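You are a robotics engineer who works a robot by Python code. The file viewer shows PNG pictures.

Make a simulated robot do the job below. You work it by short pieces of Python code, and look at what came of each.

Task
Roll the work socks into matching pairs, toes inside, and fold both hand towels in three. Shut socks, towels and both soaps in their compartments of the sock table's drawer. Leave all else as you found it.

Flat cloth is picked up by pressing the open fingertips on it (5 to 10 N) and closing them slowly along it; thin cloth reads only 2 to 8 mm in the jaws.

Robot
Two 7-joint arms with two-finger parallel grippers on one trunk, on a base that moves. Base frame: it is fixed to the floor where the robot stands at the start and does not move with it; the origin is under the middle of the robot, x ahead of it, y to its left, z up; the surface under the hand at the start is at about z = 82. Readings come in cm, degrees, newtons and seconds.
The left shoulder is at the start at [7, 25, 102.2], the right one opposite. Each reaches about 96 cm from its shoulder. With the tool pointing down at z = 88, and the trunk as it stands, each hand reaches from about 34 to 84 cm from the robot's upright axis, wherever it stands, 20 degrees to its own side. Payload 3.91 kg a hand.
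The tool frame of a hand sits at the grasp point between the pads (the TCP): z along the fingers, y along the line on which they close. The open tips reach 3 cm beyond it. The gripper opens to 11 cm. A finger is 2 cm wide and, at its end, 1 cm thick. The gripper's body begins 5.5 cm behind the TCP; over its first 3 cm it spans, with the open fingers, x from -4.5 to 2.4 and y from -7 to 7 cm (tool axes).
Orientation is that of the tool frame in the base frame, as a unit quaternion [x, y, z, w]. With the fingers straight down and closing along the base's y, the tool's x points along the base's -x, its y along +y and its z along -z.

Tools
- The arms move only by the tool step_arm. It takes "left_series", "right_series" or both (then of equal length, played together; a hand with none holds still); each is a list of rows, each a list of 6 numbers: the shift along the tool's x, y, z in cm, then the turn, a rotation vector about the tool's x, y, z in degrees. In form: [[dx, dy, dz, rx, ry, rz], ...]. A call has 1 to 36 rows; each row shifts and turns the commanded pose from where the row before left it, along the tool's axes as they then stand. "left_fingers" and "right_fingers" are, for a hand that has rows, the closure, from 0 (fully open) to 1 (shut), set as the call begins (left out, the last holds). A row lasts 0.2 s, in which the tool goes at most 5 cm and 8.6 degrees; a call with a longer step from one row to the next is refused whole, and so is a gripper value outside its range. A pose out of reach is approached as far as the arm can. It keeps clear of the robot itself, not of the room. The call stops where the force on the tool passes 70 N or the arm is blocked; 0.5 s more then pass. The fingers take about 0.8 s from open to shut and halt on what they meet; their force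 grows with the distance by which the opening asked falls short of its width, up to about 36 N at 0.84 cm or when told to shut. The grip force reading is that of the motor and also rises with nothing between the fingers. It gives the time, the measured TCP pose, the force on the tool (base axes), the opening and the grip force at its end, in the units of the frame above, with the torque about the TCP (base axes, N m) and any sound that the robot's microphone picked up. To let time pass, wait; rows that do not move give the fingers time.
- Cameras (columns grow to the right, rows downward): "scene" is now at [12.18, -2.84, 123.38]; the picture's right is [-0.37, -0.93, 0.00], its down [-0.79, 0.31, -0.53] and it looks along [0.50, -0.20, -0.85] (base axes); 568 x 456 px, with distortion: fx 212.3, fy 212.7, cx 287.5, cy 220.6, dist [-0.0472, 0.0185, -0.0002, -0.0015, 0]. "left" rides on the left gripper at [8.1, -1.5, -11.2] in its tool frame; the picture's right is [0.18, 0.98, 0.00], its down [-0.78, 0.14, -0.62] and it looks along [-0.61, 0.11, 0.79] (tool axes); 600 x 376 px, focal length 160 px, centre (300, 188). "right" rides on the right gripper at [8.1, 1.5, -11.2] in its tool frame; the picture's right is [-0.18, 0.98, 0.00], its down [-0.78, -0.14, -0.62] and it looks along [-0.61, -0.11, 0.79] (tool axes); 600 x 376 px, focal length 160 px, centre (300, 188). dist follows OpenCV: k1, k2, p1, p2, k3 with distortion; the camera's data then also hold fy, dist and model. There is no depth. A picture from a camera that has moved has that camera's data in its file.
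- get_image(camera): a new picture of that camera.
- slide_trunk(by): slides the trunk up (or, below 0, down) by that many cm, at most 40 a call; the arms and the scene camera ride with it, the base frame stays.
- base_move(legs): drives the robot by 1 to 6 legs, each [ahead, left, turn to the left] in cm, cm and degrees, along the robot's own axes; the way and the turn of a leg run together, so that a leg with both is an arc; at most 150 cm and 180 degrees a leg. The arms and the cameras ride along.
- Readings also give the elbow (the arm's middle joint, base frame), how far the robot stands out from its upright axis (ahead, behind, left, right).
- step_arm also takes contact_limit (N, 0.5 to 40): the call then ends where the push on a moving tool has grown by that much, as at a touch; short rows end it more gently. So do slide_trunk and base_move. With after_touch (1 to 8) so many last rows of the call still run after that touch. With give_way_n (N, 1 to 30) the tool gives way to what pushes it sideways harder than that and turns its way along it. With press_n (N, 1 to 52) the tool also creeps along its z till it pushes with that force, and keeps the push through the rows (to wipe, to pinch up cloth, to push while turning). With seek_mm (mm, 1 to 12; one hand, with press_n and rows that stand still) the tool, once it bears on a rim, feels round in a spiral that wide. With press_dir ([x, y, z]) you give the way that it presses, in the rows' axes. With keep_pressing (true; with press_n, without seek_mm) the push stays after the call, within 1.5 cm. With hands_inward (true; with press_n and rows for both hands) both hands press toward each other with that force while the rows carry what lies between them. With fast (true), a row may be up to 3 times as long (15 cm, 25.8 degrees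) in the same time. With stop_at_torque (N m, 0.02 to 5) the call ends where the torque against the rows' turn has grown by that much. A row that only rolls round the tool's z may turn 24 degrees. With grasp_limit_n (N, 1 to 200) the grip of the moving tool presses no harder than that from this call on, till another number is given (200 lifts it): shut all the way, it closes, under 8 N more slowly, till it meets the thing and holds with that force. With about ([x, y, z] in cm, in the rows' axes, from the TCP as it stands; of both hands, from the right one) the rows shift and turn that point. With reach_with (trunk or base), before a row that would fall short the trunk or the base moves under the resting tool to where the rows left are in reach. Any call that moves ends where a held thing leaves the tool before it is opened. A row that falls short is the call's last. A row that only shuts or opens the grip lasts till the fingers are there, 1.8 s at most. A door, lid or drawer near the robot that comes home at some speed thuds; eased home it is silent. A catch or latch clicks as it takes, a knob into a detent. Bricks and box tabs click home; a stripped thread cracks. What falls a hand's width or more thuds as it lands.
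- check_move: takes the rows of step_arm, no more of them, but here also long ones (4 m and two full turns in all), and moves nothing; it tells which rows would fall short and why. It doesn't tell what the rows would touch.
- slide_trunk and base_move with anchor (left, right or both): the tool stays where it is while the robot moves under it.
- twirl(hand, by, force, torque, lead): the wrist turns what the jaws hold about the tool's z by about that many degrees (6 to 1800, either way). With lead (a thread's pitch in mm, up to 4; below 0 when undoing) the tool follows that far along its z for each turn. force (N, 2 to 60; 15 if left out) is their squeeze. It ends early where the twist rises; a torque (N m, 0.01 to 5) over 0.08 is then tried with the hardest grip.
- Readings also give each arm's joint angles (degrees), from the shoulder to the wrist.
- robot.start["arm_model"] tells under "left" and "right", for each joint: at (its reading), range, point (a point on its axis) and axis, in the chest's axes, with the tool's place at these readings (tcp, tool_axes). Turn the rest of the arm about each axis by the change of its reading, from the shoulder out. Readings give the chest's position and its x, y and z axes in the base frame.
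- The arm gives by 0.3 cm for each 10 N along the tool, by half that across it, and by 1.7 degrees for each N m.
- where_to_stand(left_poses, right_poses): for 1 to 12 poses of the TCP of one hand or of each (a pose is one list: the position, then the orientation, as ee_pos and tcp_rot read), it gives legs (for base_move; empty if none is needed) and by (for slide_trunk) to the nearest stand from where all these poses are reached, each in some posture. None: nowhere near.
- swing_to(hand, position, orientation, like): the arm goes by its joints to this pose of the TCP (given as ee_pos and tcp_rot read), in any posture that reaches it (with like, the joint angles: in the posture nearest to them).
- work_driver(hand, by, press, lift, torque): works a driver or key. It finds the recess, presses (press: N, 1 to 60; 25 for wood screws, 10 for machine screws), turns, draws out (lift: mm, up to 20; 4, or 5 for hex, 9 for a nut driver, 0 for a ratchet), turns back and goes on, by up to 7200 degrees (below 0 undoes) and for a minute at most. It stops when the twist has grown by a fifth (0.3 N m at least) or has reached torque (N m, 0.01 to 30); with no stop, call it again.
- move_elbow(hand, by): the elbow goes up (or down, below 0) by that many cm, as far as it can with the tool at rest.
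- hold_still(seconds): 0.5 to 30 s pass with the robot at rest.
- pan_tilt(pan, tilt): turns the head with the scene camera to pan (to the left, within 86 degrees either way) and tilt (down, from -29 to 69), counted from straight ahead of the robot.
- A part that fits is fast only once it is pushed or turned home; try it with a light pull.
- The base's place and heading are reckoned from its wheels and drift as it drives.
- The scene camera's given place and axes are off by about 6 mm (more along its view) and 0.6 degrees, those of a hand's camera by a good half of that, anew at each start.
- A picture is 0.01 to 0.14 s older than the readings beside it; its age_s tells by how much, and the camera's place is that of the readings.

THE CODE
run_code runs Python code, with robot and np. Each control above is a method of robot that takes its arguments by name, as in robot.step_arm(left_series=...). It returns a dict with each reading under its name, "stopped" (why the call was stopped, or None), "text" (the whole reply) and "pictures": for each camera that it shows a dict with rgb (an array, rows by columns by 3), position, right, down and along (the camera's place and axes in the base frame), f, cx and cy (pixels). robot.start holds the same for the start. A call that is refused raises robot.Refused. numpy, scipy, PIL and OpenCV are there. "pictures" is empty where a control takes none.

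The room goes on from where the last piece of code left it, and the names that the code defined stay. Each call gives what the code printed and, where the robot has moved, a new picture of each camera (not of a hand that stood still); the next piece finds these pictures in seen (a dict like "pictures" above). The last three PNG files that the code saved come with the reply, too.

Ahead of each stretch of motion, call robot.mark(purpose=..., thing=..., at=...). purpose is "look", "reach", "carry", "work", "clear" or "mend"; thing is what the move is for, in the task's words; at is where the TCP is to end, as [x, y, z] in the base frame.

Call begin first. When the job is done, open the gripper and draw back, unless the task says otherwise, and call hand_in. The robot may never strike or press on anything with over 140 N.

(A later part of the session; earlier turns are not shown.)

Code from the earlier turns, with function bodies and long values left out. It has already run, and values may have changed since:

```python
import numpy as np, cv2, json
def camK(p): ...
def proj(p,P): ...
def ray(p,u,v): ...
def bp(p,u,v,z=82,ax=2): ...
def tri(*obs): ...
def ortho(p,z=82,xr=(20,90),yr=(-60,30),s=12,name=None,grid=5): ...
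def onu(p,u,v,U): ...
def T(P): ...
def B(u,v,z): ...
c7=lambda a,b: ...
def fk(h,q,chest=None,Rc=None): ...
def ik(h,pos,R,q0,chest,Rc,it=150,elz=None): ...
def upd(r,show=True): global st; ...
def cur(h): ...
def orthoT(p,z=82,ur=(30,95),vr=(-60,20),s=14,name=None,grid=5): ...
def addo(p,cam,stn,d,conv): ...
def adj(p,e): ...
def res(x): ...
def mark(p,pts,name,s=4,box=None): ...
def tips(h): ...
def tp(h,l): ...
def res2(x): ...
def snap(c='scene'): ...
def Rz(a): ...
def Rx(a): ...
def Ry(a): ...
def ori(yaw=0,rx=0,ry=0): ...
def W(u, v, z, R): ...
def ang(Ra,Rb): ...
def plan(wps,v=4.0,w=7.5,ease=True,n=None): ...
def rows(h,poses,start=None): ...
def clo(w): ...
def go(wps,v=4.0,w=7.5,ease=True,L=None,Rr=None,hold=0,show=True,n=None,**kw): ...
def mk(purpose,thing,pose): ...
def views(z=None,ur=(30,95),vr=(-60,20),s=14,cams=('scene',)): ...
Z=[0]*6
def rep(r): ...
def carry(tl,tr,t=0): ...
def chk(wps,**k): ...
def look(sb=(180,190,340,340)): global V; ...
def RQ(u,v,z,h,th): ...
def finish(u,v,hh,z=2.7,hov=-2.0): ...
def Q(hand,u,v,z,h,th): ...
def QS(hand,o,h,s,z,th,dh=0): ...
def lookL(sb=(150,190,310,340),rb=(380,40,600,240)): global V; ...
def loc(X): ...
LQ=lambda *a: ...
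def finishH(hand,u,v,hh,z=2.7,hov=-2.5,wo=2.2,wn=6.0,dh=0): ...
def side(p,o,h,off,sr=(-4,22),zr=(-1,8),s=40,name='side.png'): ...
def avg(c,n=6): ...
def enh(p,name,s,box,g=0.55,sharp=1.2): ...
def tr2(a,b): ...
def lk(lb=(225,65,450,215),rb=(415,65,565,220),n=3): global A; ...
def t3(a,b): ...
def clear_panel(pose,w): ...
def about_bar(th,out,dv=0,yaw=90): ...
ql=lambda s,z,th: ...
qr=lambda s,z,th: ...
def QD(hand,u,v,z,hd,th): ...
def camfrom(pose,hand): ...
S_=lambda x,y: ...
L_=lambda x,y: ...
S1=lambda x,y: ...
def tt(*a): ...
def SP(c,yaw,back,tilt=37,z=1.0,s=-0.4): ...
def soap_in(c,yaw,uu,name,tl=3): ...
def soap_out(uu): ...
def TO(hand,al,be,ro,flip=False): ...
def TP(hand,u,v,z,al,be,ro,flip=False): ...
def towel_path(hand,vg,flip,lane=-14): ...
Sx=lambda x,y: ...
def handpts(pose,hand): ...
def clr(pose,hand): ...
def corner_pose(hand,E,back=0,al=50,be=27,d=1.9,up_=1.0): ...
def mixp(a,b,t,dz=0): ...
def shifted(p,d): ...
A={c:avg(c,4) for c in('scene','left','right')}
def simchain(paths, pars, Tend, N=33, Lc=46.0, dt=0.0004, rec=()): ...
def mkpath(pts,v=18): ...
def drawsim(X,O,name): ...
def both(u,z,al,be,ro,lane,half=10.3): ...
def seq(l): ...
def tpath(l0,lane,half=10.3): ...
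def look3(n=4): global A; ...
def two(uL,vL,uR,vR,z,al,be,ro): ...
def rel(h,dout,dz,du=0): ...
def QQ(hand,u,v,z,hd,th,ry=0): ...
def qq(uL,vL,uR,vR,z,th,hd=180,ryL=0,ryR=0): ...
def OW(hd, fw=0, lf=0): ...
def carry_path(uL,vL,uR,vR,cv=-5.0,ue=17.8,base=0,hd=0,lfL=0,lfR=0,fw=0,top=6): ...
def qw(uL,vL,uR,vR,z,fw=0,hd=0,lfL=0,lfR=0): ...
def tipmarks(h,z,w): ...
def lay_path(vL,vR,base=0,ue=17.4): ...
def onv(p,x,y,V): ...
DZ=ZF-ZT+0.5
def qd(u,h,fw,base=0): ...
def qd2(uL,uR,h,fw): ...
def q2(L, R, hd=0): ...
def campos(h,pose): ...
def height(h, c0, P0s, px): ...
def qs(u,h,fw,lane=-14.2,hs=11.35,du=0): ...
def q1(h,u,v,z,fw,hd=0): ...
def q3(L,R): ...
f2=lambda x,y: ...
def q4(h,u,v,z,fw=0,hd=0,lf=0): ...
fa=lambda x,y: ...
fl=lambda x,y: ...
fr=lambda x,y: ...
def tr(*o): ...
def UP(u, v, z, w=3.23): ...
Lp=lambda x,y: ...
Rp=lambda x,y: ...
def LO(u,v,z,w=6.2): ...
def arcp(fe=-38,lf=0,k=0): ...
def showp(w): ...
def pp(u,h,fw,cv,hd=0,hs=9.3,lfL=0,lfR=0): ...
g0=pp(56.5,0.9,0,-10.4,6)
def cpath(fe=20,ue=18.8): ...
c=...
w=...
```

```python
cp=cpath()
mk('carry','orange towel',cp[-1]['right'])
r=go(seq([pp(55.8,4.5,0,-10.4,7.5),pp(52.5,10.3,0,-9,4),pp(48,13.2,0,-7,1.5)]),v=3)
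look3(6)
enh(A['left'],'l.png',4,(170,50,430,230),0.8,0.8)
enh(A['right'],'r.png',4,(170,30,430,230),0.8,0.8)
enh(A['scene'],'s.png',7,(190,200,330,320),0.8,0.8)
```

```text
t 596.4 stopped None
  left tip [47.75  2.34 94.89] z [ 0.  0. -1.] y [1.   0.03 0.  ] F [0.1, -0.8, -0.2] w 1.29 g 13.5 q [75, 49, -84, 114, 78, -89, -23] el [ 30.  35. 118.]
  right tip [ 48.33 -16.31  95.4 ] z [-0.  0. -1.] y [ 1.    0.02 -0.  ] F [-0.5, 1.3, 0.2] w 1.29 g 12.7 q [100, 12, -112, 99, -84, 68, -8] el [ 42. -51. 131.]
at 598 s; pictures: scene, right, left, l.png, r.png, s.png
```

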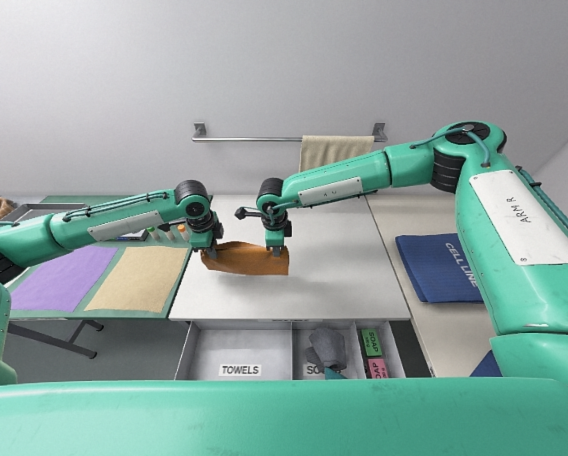

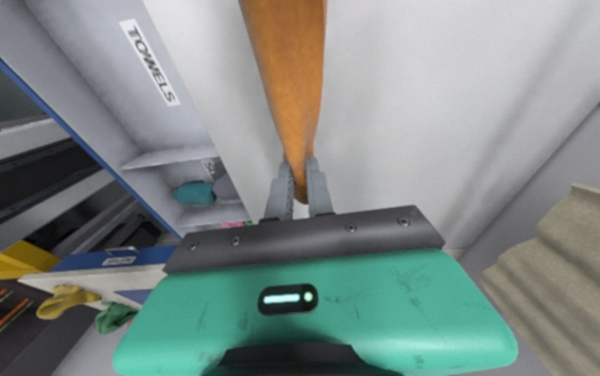

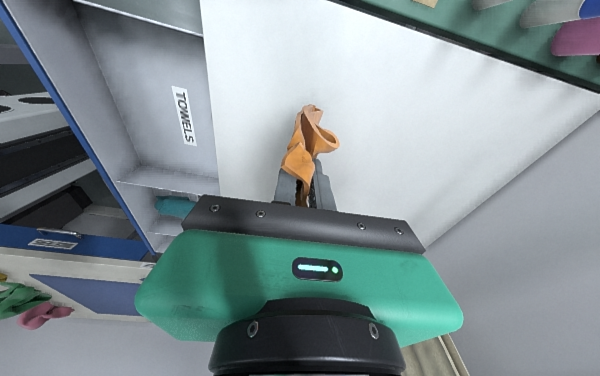

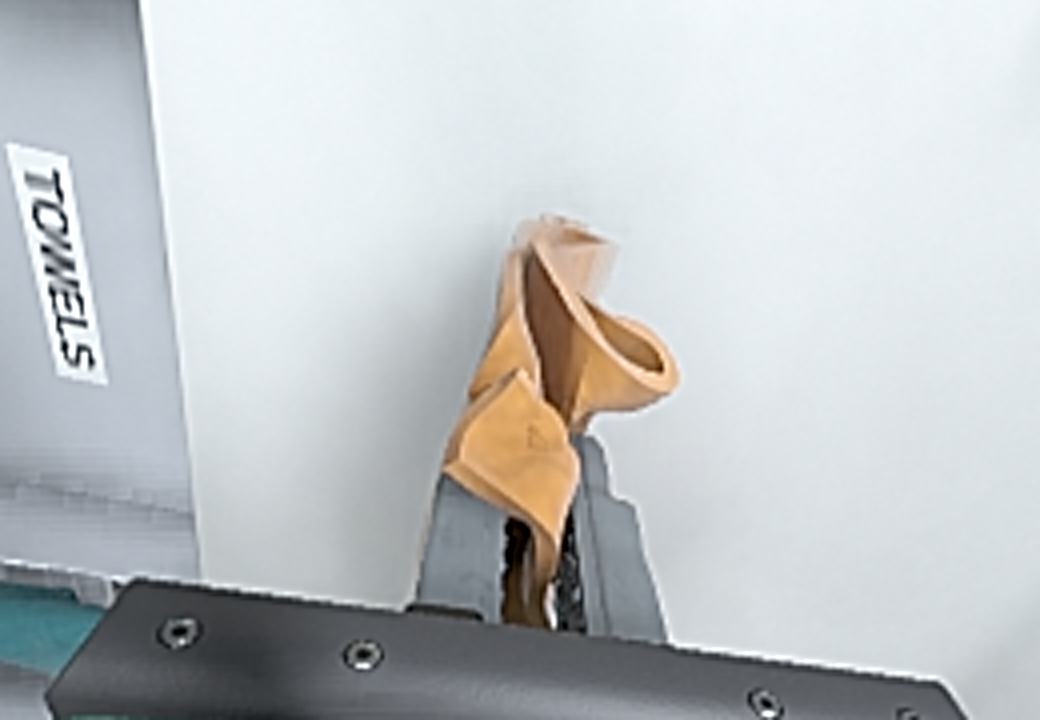

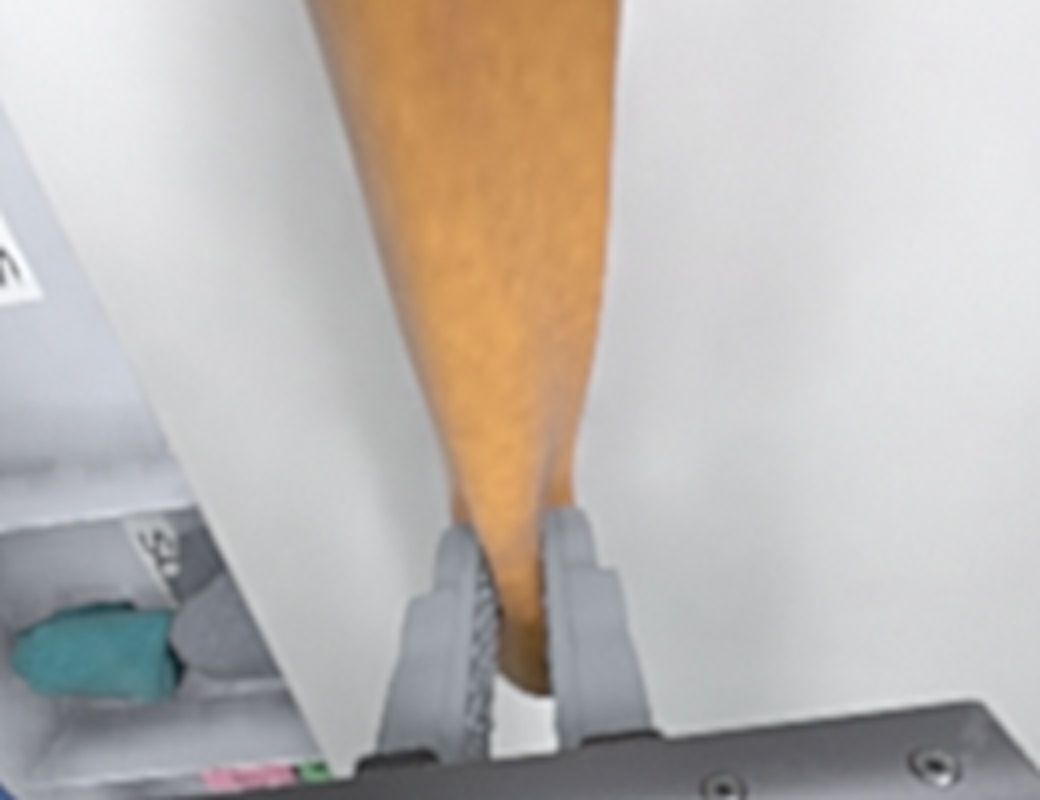

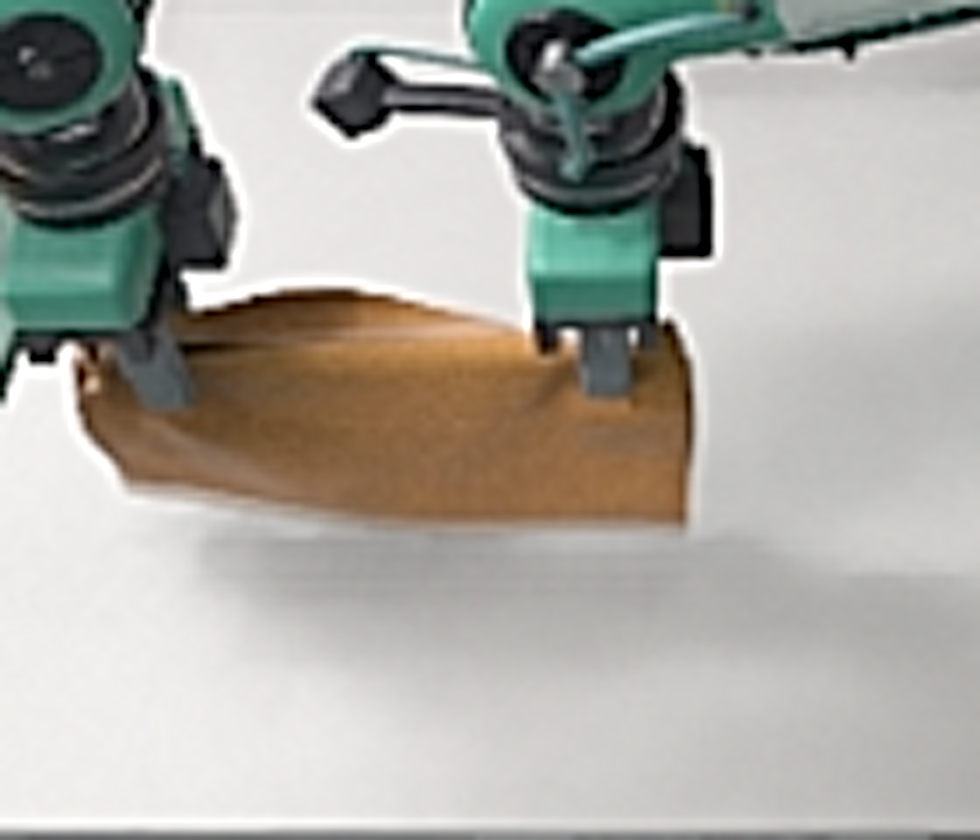

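```python
look3(4)
enh(A['scene'],'s.png',7,(190,200,330,320),0.8,0.8)
enh(A['left'],'l.png',8,(260,90,360,190),0.8,0.8)
for U in (47.5,48.5,49.5):
    print(U,[np.round(onu(A['scene'],190+x/7,200+y/7,U),1) for x,y in ((685,523),(400,525),(128,488),(80,400),(692,400))])
P,e=tri((A['scene'],190+128/7,200+488/7),(A['left'],170+570/4,50+225/4)); print(T(P),e)
```

```text
47.5 [array([ 49.1, -16. ,  82.8]), array([47.9, -1.9, 82.7]), array([46.7, 10.7, 86.3]), array([46.7, 10.9, 93.6]), array([ 49.1, -16.2,  93.4])]
48.5 [array([ 50.1, -15.9,  81. ]), array([48.8, -1.4, 81. ]), array([47.7, 11.5, 84.6]), array([47.7, 11.7, 92.2]), array([ 50.1, -16.1,  92. ])]
49.5 [array([ 51.1, -15.8,  79.3]), array([49.8, -1. , 79.3]), array([48.6, 12.2, 83. ]), array([48.6, 12.4, 90.7]), array([ 51.1, -16.1,  90.5])]
[48.21409299  6.53188521 85.66552988] [0.41, 0.41]
at 599 s; pictures: s.png, l.png
```

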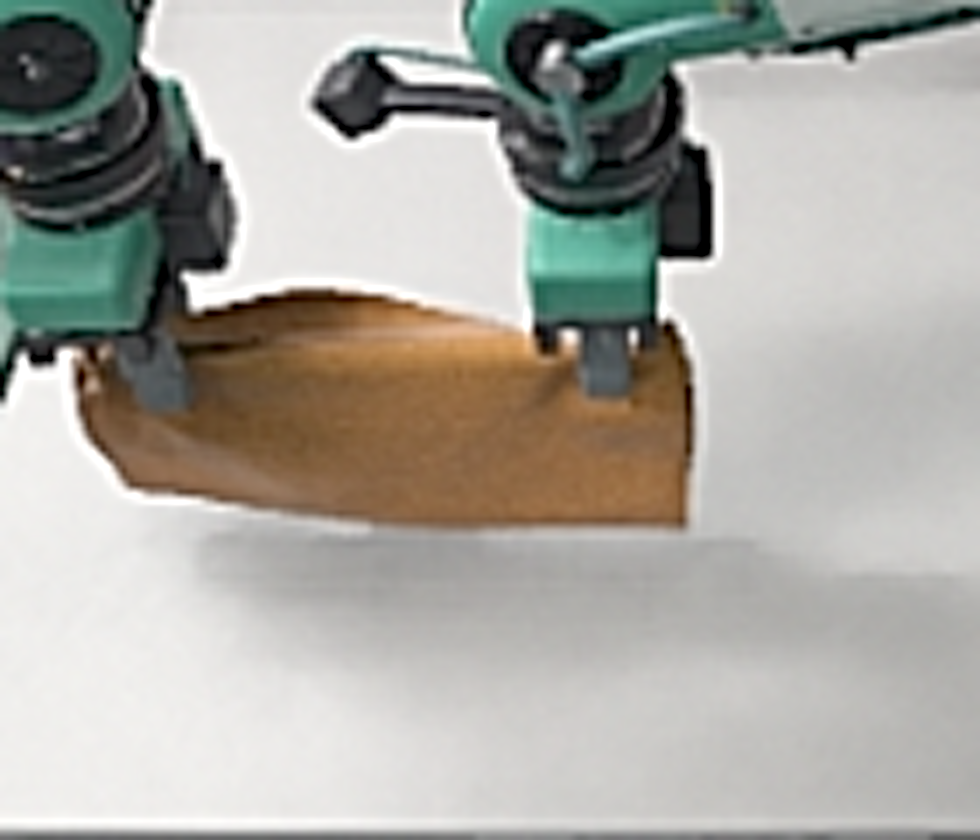

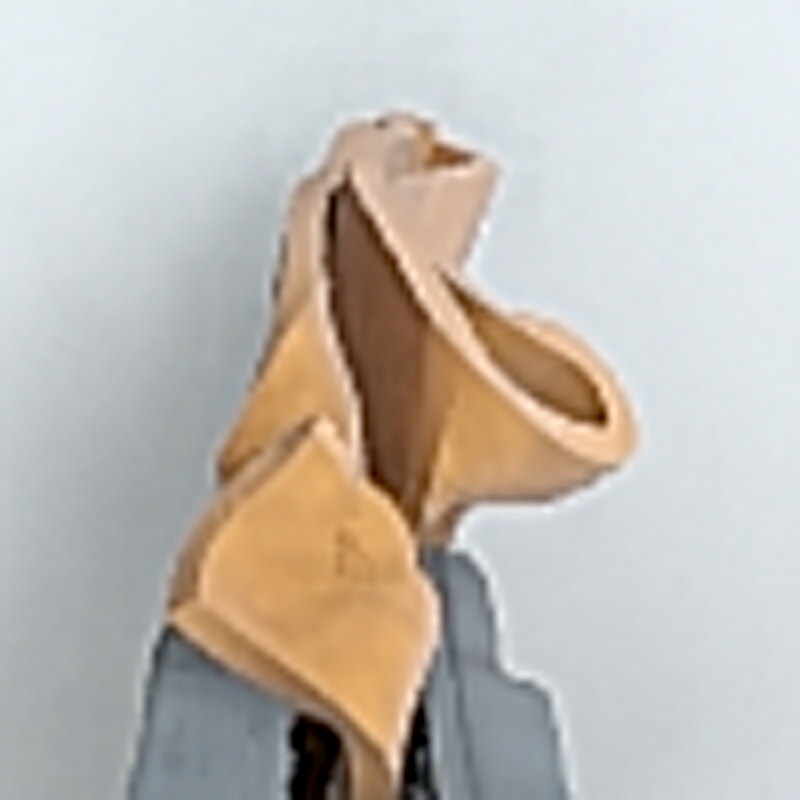

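```python
cp=[pp(42,10.2,0,-5.3),pp(35,5.8,0,-5.1),pp(29,2.3,3,-5.1),pp(25.2,-1,5,-5.1),pp(23.6,-4.6,8,-5.1),pp(21.2,-7.7,14,-5.1),pp(18.8,DZ+2.5,20,-5.1)]
w=seq(cp)
c=chk(w); print(c['text'][:300])
if 'every row' in c['text']:
    r=go({h:w[h][:3] for h in w},v=3,show=False,ease=False) if False else None
    r=go(w,v=2.2,contact_limit=None) if False else go(w,v=2.2)
    look3(6)
    enh(A['left'],'l.png',4,(170,50,430,230),0.8,0.8)
    enh(A['right'],'r.png',4,(170,30,430,230),0.8,0.8)
    enh(A['scene'],'s.png',7,(170,290,320,400),0.8,0.8)
```

```text
11 rows: every row is in reach
every row is in reach
t 603.6 stopped None
  left tip [18.77  4.13 72.42] z [ 0.35  0.01 -0.94] y [0.94 0.01 0.35] F [0.0, -1.5, 0.1] w 1.29 g 12.8 q [32, 58, -110, 135, -6, -78, 13] el [ 15.  39. 105.]
  right tip [ 18.71 -14.4   73.16] z [ 0.34  0.   -0.94] y [0.94 0.01 0.34] F [-0.3, 2.3, 0.7] w 1.25 g 13.5 q [64, -9, -134, 117, -145, 88, 55] el [ 38. -37. 107.]
at 604 s; pictures: scene, right, left, l.png, r.png, s.png
```

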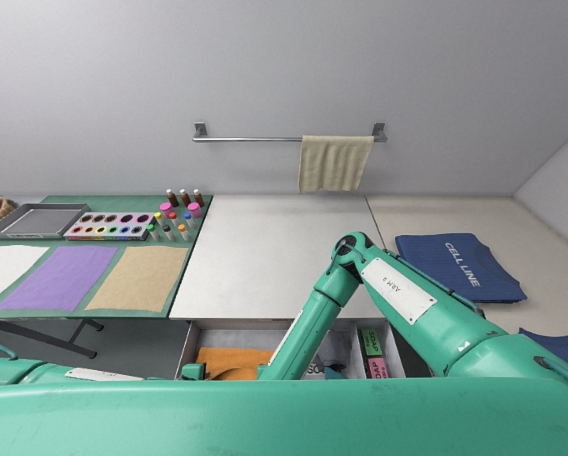

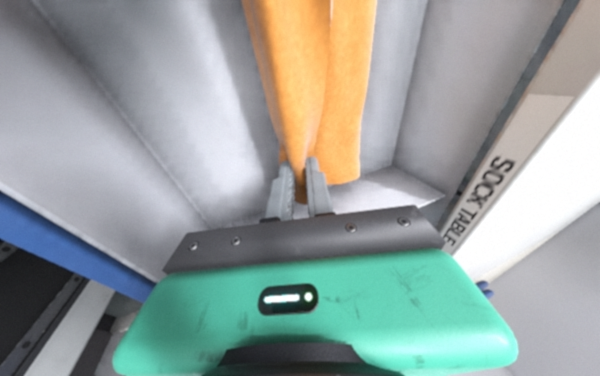

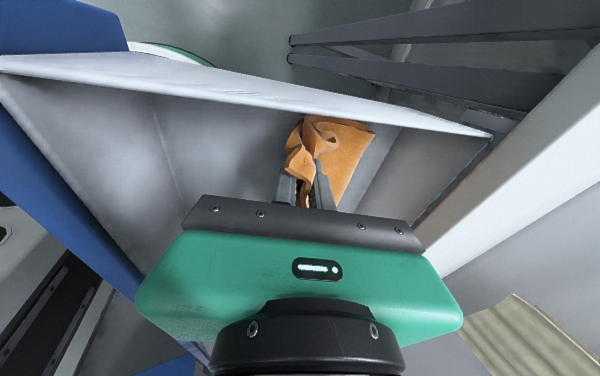

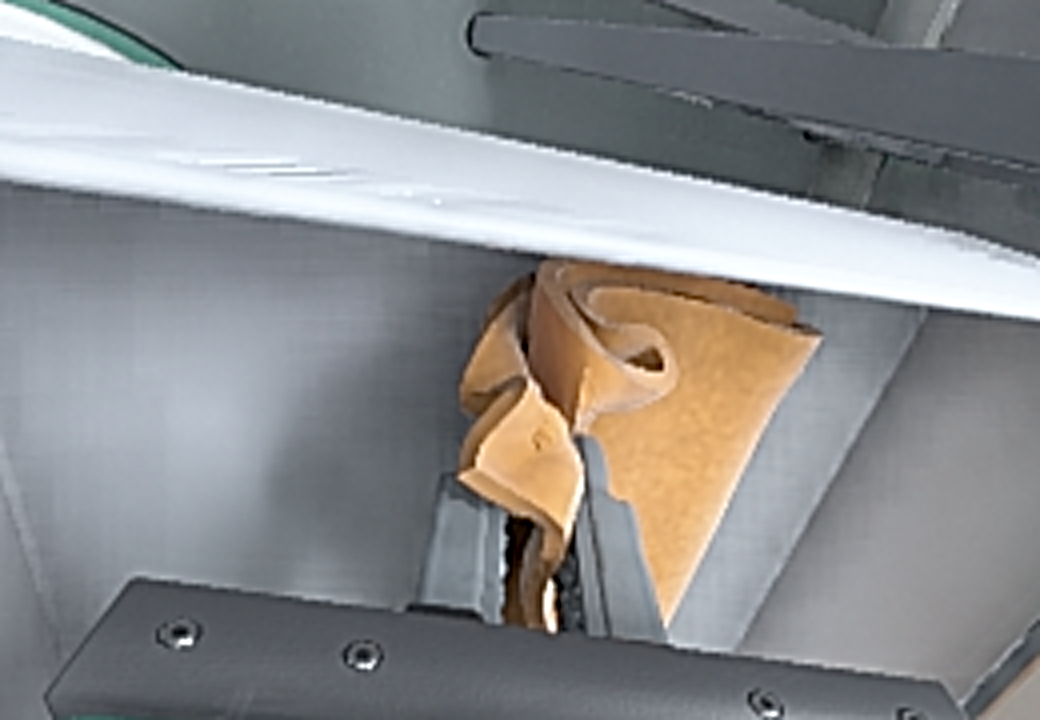

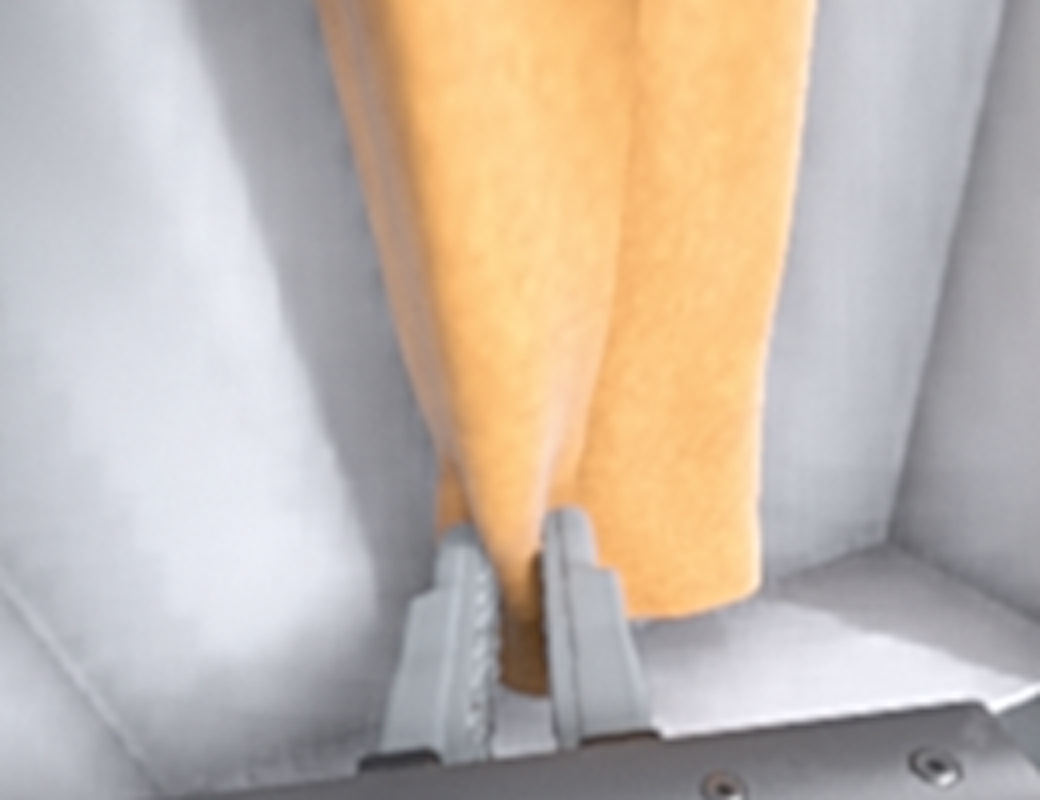

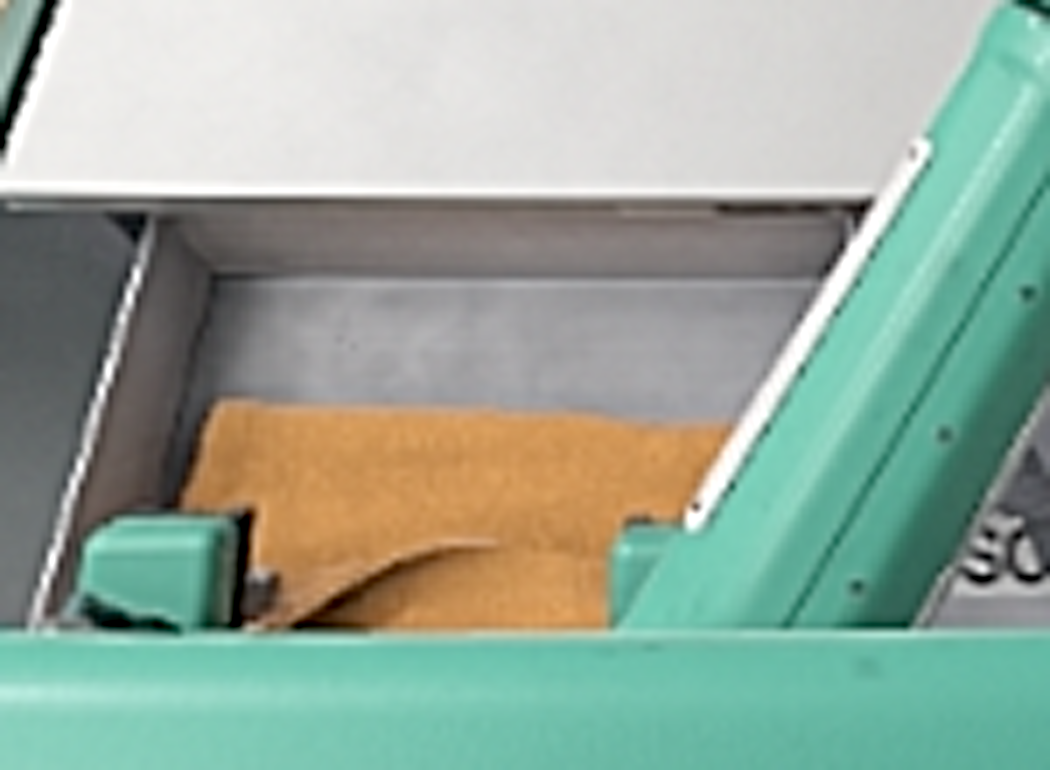

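```python
for z in (70,71):
    print(z,[T(bp(A['scene'],170+x/7,290+y/7,z)).round(1) for x,y in ((222,402),(500,412),(720,428))])
    print('  R',[T(bp(A['right'],170+x/4,30+y/4,z)).round(1) for x,y in ((760,590),(765,350),(815,5))])
    print('  L',[T(bp(A['left'],170+x/4,50+y/4,z)).round(1) for x,y in ((822,335),(760,440),(670,620))])
print('back',T(bp(A['scene'],170+215/7,290+275/7,69.3)).round(1),T(bp(A['right'],170+890/4,30+540/4,69.3)).round(1))
enh(A['left'],'l.png',10,(275,100,385,200),0.7,1.0)
enh(A['right'],'r.png',3,(200,0,450,230),1.3,1.0)
```

```text
70 [array([27.8,  8.4, 70. ]), array([27.3, -4.8, 70. ]), array([ 26.6, -15.2,  70. ])]
  R [array([ 28.1, -21. ,  70. ]), array([ 27.7, -12.4,  70. ]), array([28.5, -5.3, 70. ])]
  L [array([29.4,  7. , 70. ]), array([28.9,  3.2, 70. ]), array([28.6, -5.5, 70. ])]
71 [array([27.5,  8. , 71. ]), array([27.1, -5. , 71. ]), array([ 26.4, -15.2,  71. ])]
  R [array([ 27.3, -20.1,  71. ]), array([ 27. , -12.1,  71. ]), array([27.7, -5.4, 71. ])]
  L [array([28.3,  7.3, 71. ]), array([27.8,  3.8, 71. ]), array([27.5, -4.4, 71. ])]
back [33.7 10.5 69.3] [ 34.6 -21.5  69.3]
at 604 s; pictures: l.png, r.png
```

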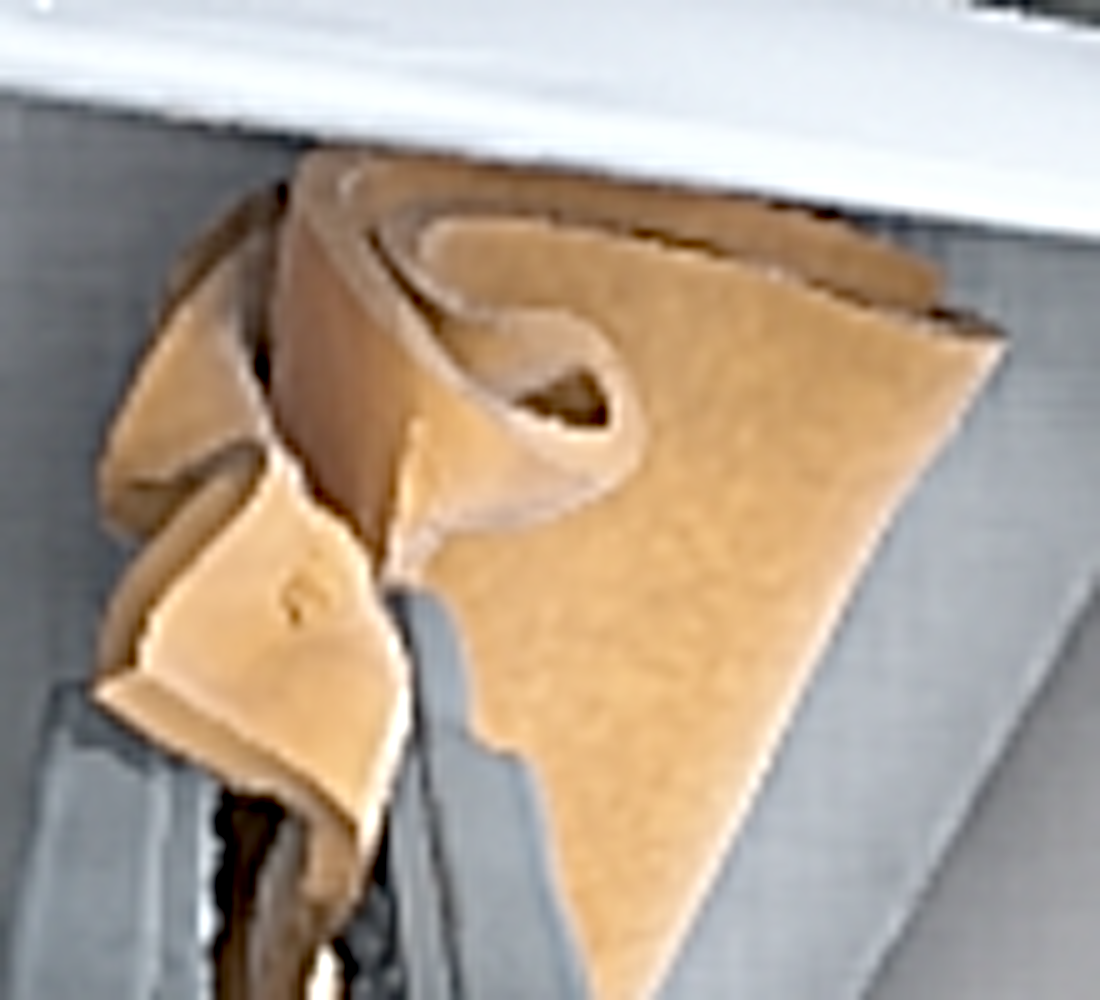

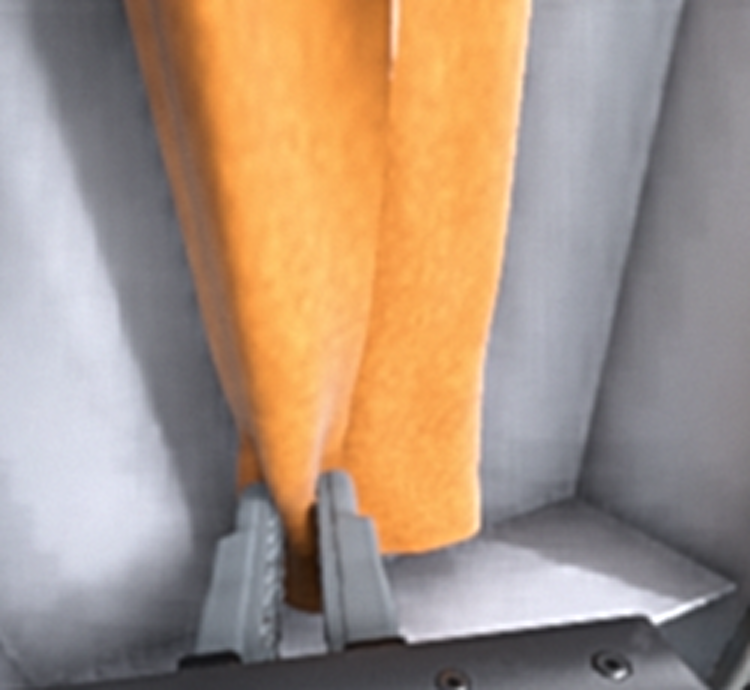

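```python
w1=seq([pp(17.3,DZ+2.6,8,-5.1),pp(15.8,DZ+2.8,0,-5.1),pp(14.0,DZ+3.0,-3,-5.1)])
w2=seq([pp(14.5,DZ+5.5,-3,-5.1),pp(17,DZ+9.5,0,-5.1)])
c=chk({h:w1[h]+w2[h] for h in w1}); print(c['text'][:300])
if 'every row' in c['text']:
    mk('clear','orange towel',w2['right'][-1])
    r=upd(robot.step_arm(left_series=[Z],right_series=[Z],left_fingers=clo(3.8),right_fingers=clo(3.8)),False)
    r=go(w1,v=1.2,w=5,contact_limit=8)
    look3(4)
    enh(A['left'],'l.png',6,(240,90,400,220),0.7,1.0)
    enh(A['right'],'r.png',3,(200,0,450,230),1.3,1.0)
```

```text
6 rows: left hand would fall short: row 6 (row 6: joint 4 at its end (1 is at the shoulder); short by 0.8 cm and 1.0 degrees; the last pose is in reach with the trunk moved by 5.0 cm; with reach_with the robot looks for a place from which the rows are in reach)
left hand would fall short: row 6 (row 6: joint 4 at its end (1 is at the shoulder); short by 0.8 cm and 1.0 degrees; the last pose is in reach with the trunk moved by 5.0 cm; with reach_with the robot looks for a place from which the rows are in reach)
at 604 s; pictures: scene
```

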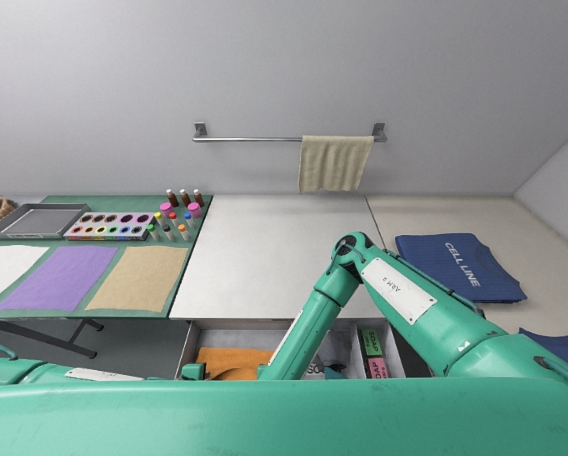

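```python
mk('clear','orange towel',w1['right'][-1])
r=upd(robot.step_arm(left_series=[Z],right_series=[Z],left_fingers=clo(3.8),right_fingers=clo(3.8)),False)
look3(2)
enh(A['left'],'l0.png',6,(240,90,400,220),0.7,1.0)
r=go(w1,v=1.2,w=5,contact_limit=8)
look3(4)
enh(A['left'],'l.png',6,(240,90,400,220),0.7,1.0)
enh(A['right'],'r.png',3,(200,0,450,230),1.3,1.0)
```

```text
t 606.5 stopped None
  left tip [14.03  4.17 73.1 ] z [-0.05  0.   -1.  ] y [ 1.   -0.   -0.05] F [0.0, 0.4, 0.1] w 3.78 g 0.1 q [39, 58, -109, 137, 26, -74, 3] el [ 17.  39. 107.]
  right tip [ 14.07 -14.42  73.53] z [-0.05 -0.   -1.  ] y [ 1.    0.01 -0.05] F [-0.2, 0.3, 0.5] w 3.74 g 0.0 q [64, -2, -127, 118, -129, 73, 43] el [ 38. -41. 107.]
at 607 s; pictures: scene, right, left, l0.png, l.png, r.png
```

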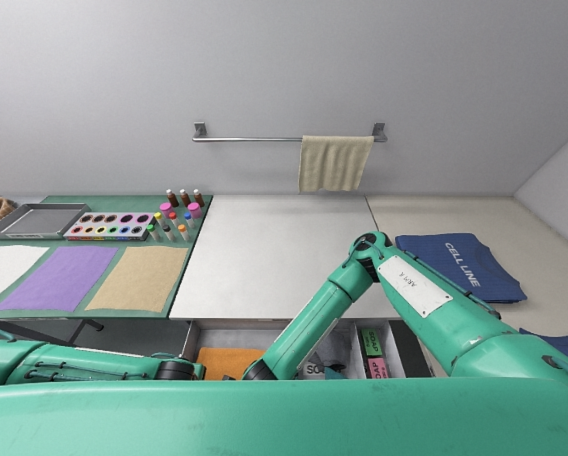

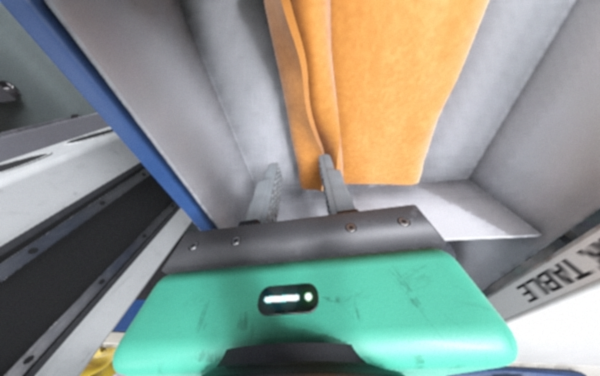

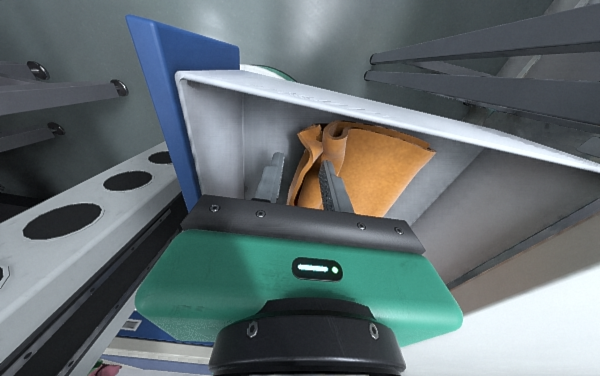

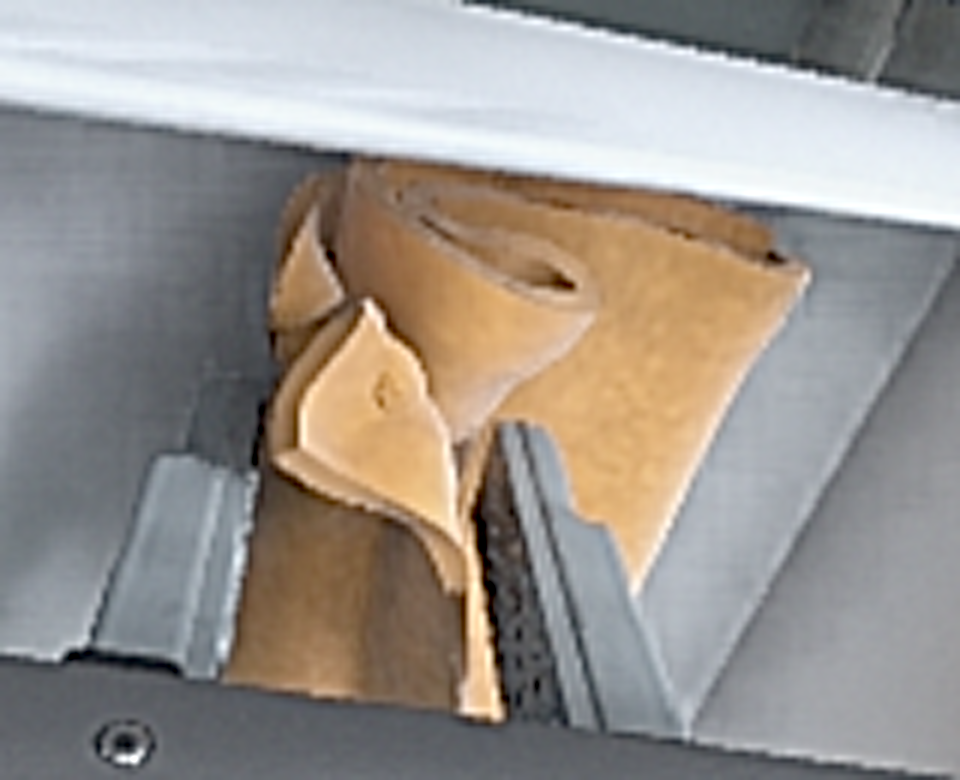

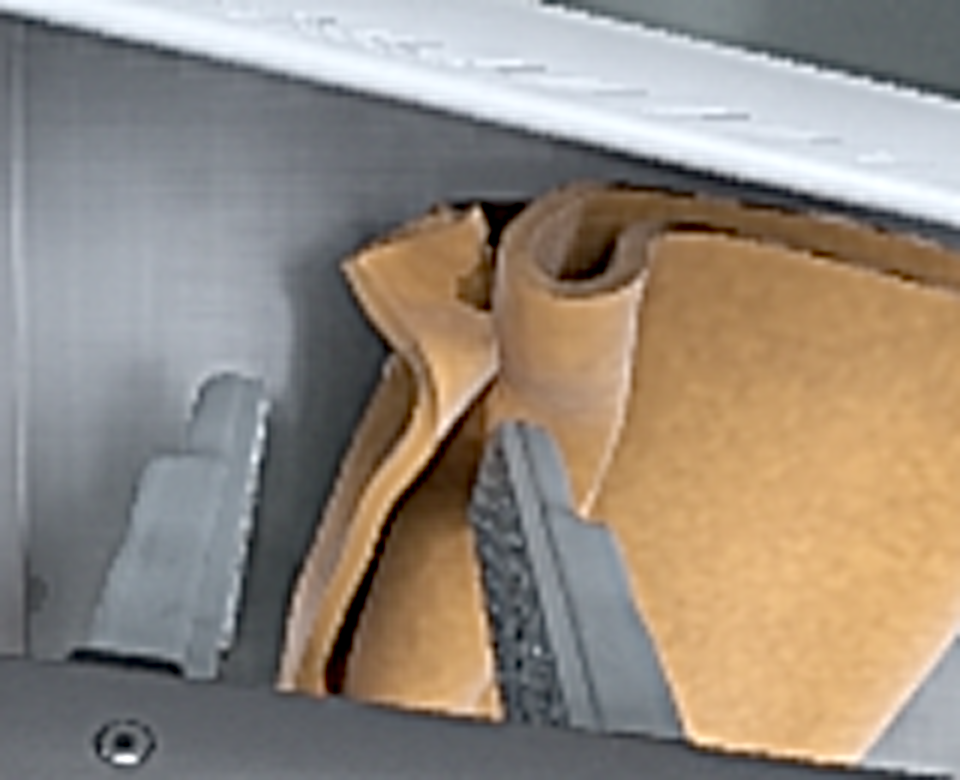

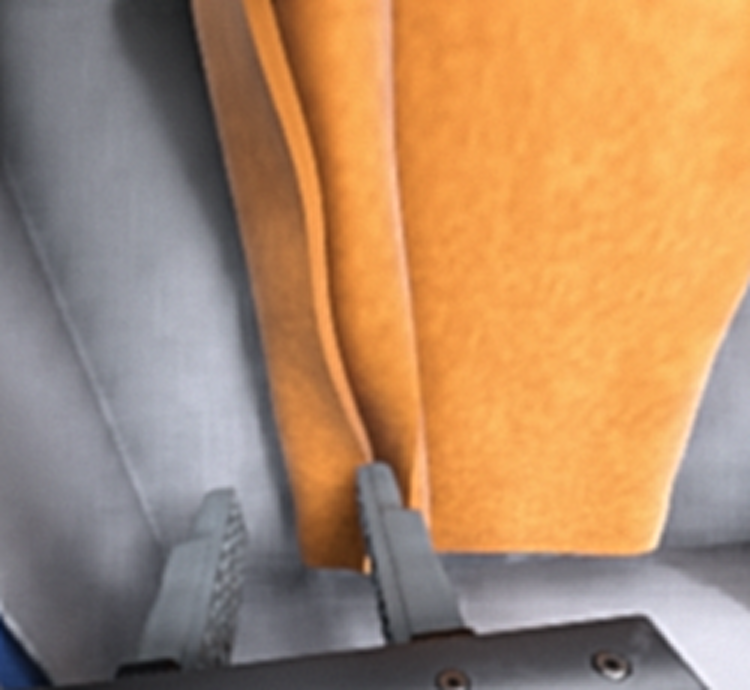

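```python
for z in (70,71,72,73):
    print(z,'R',[T(bp(A['right'],200+x/3,y/3,z)).round(1)[:2] for x,y in ((302,565),(430,530),(412,330),(388,60),(320,300),(200,20),(657,548),(748,280))])
    print('   L',[T(bp(A['left'],240+x/6,90+y/6,z)).round(1)[:2] for x,y in ((645,290),(590,510),(345,265),(285,680),(560,295))])
enh(A['scene'],'s.png',7,(170,290,320,400),0.8,0.8)
```

```text
70 R [array([ 13. , -19.7]), array([ 18.7, -18.5]), array([ 18.1, -10.6]), array([17.7, -4.4]), array([15.3, -9.3]), array([13.4, -2.9]), array([ 28. , -20.8]), array([ 27.9, -10.8])]
   L [array([18.6,  6.7]), array([19.2,  2. ]), array([13.2,  6.1]), array([13.4, -4.3]), array([17.1,  6.3])]
71 R [array([ 13.2, -18.9]), array([ 18.5, -17.8]), array([ 18. , -10.4]), array([17.6, -4.5]), array([15.4, -9.1]), array([13.5, -3.1]), array([ 27.3, -19.9]), array([ 27.2, -10.6])]
   L [array([18.3,  7. ]), array([18.8,  2.6]), array([13.2,  6.4]), array([13.4, -3.4]), array([16.9,  6.7])]
72 R [array([ 13.3, -18.1]), array([ 18.3, -17.1]), array([ 17.9, -10.1]), array([17.5, -4.6]), array([15.4, -9. ]), array([13.7, -3.3]), array([ 26.6, -19.1]), array([ 26.5, -10.3])]
   L [array([18. ,  7.3]), array([18.5,  3.1]), array([13.2,  6.8]), array([13.4, -2.5]), array([16.7,  7. ])]
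73 R [array([ 13.5, -17.4]), array([ 18.2, -16.4]), array([17.8, -9.9]), array([17.4, -4.8]), array([15.5, -8.8]), array([13.8, -3.6]), array([ 25.9, -18.3]), array([ 25.8, -10.1])]
   L [array([17.7,  7.6]), array([18.1,  3.7]), array([13.2,  7.1]), array([13.4, -1.5]), array([16.5,  7.3])]
at 607 s; pictures: s.png
```

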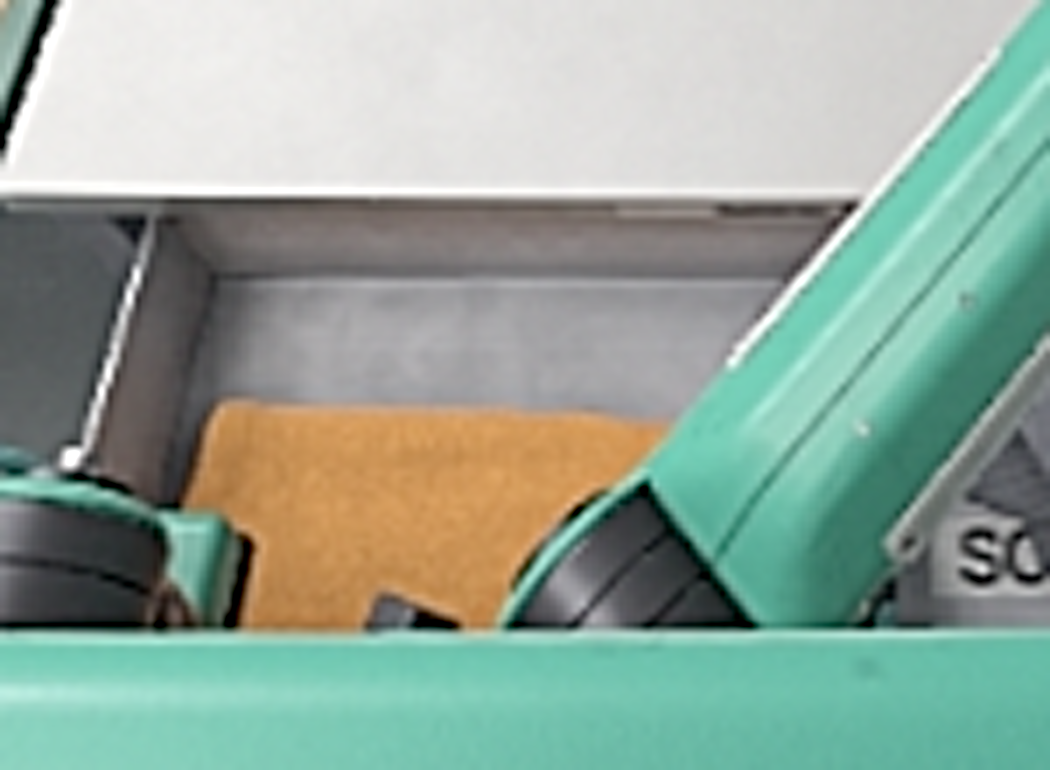

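```python
w=seq([pp(15.5,DZ+4.6,-3,-5.1),pp(20.0,DZ+4.6,-5,-5.1),pp(21.2,DZ+2.0,-5,-5.1)])
c=chk(w); print(c['text'][:300])
if 'every row' in c['text']:
    mk('mend','orange towel',w['right'][-1])
    r=go(w,v=2.2,L=0.5,Rr=0.5,show=False)
    r=go(seq([pp(21.2,DZ+0.3,-5,-5.1)]),v=0.6,contact_limit=3)
    look3(4)
    enh(A['left'],'l.png',6,(220,90,380,220),0.7,1.0)
    enh(A['right'],'r.png',3,(170,0,420,230),1.3,1.0)
```

```text
3 rows: every row is in reach
every row is in reach
t 609.9 stopped stopped in row 4 (left hand): the force on the tool changed by as much as was asked; the commanded pose now lies on the row's line, as far along as the tool got
  left tip [21.19  4.13 71.23] z [-0.09  0.   -1.  ] y [ 1.   -0.   -0.09] F [-0.1, 0.7, 3.0] w 0.36 g 0.0 q [44, 56, -104, 128, 39, -70, -5] el [ 20.  38. 108.]
  right tip [ 21.19 -14.43  71.62] z [-0.09 -0.   -1.  ] y [ 1.    0.   -0.09] F [-0.1, 0.5, 2.0] w 0.47 g 0.0 q [67, 2, -125, 110, -122, 66, 30] el [ 39. -44. 109.]
at 610 s; pictures: scene, right, left, l.png, r.png
```

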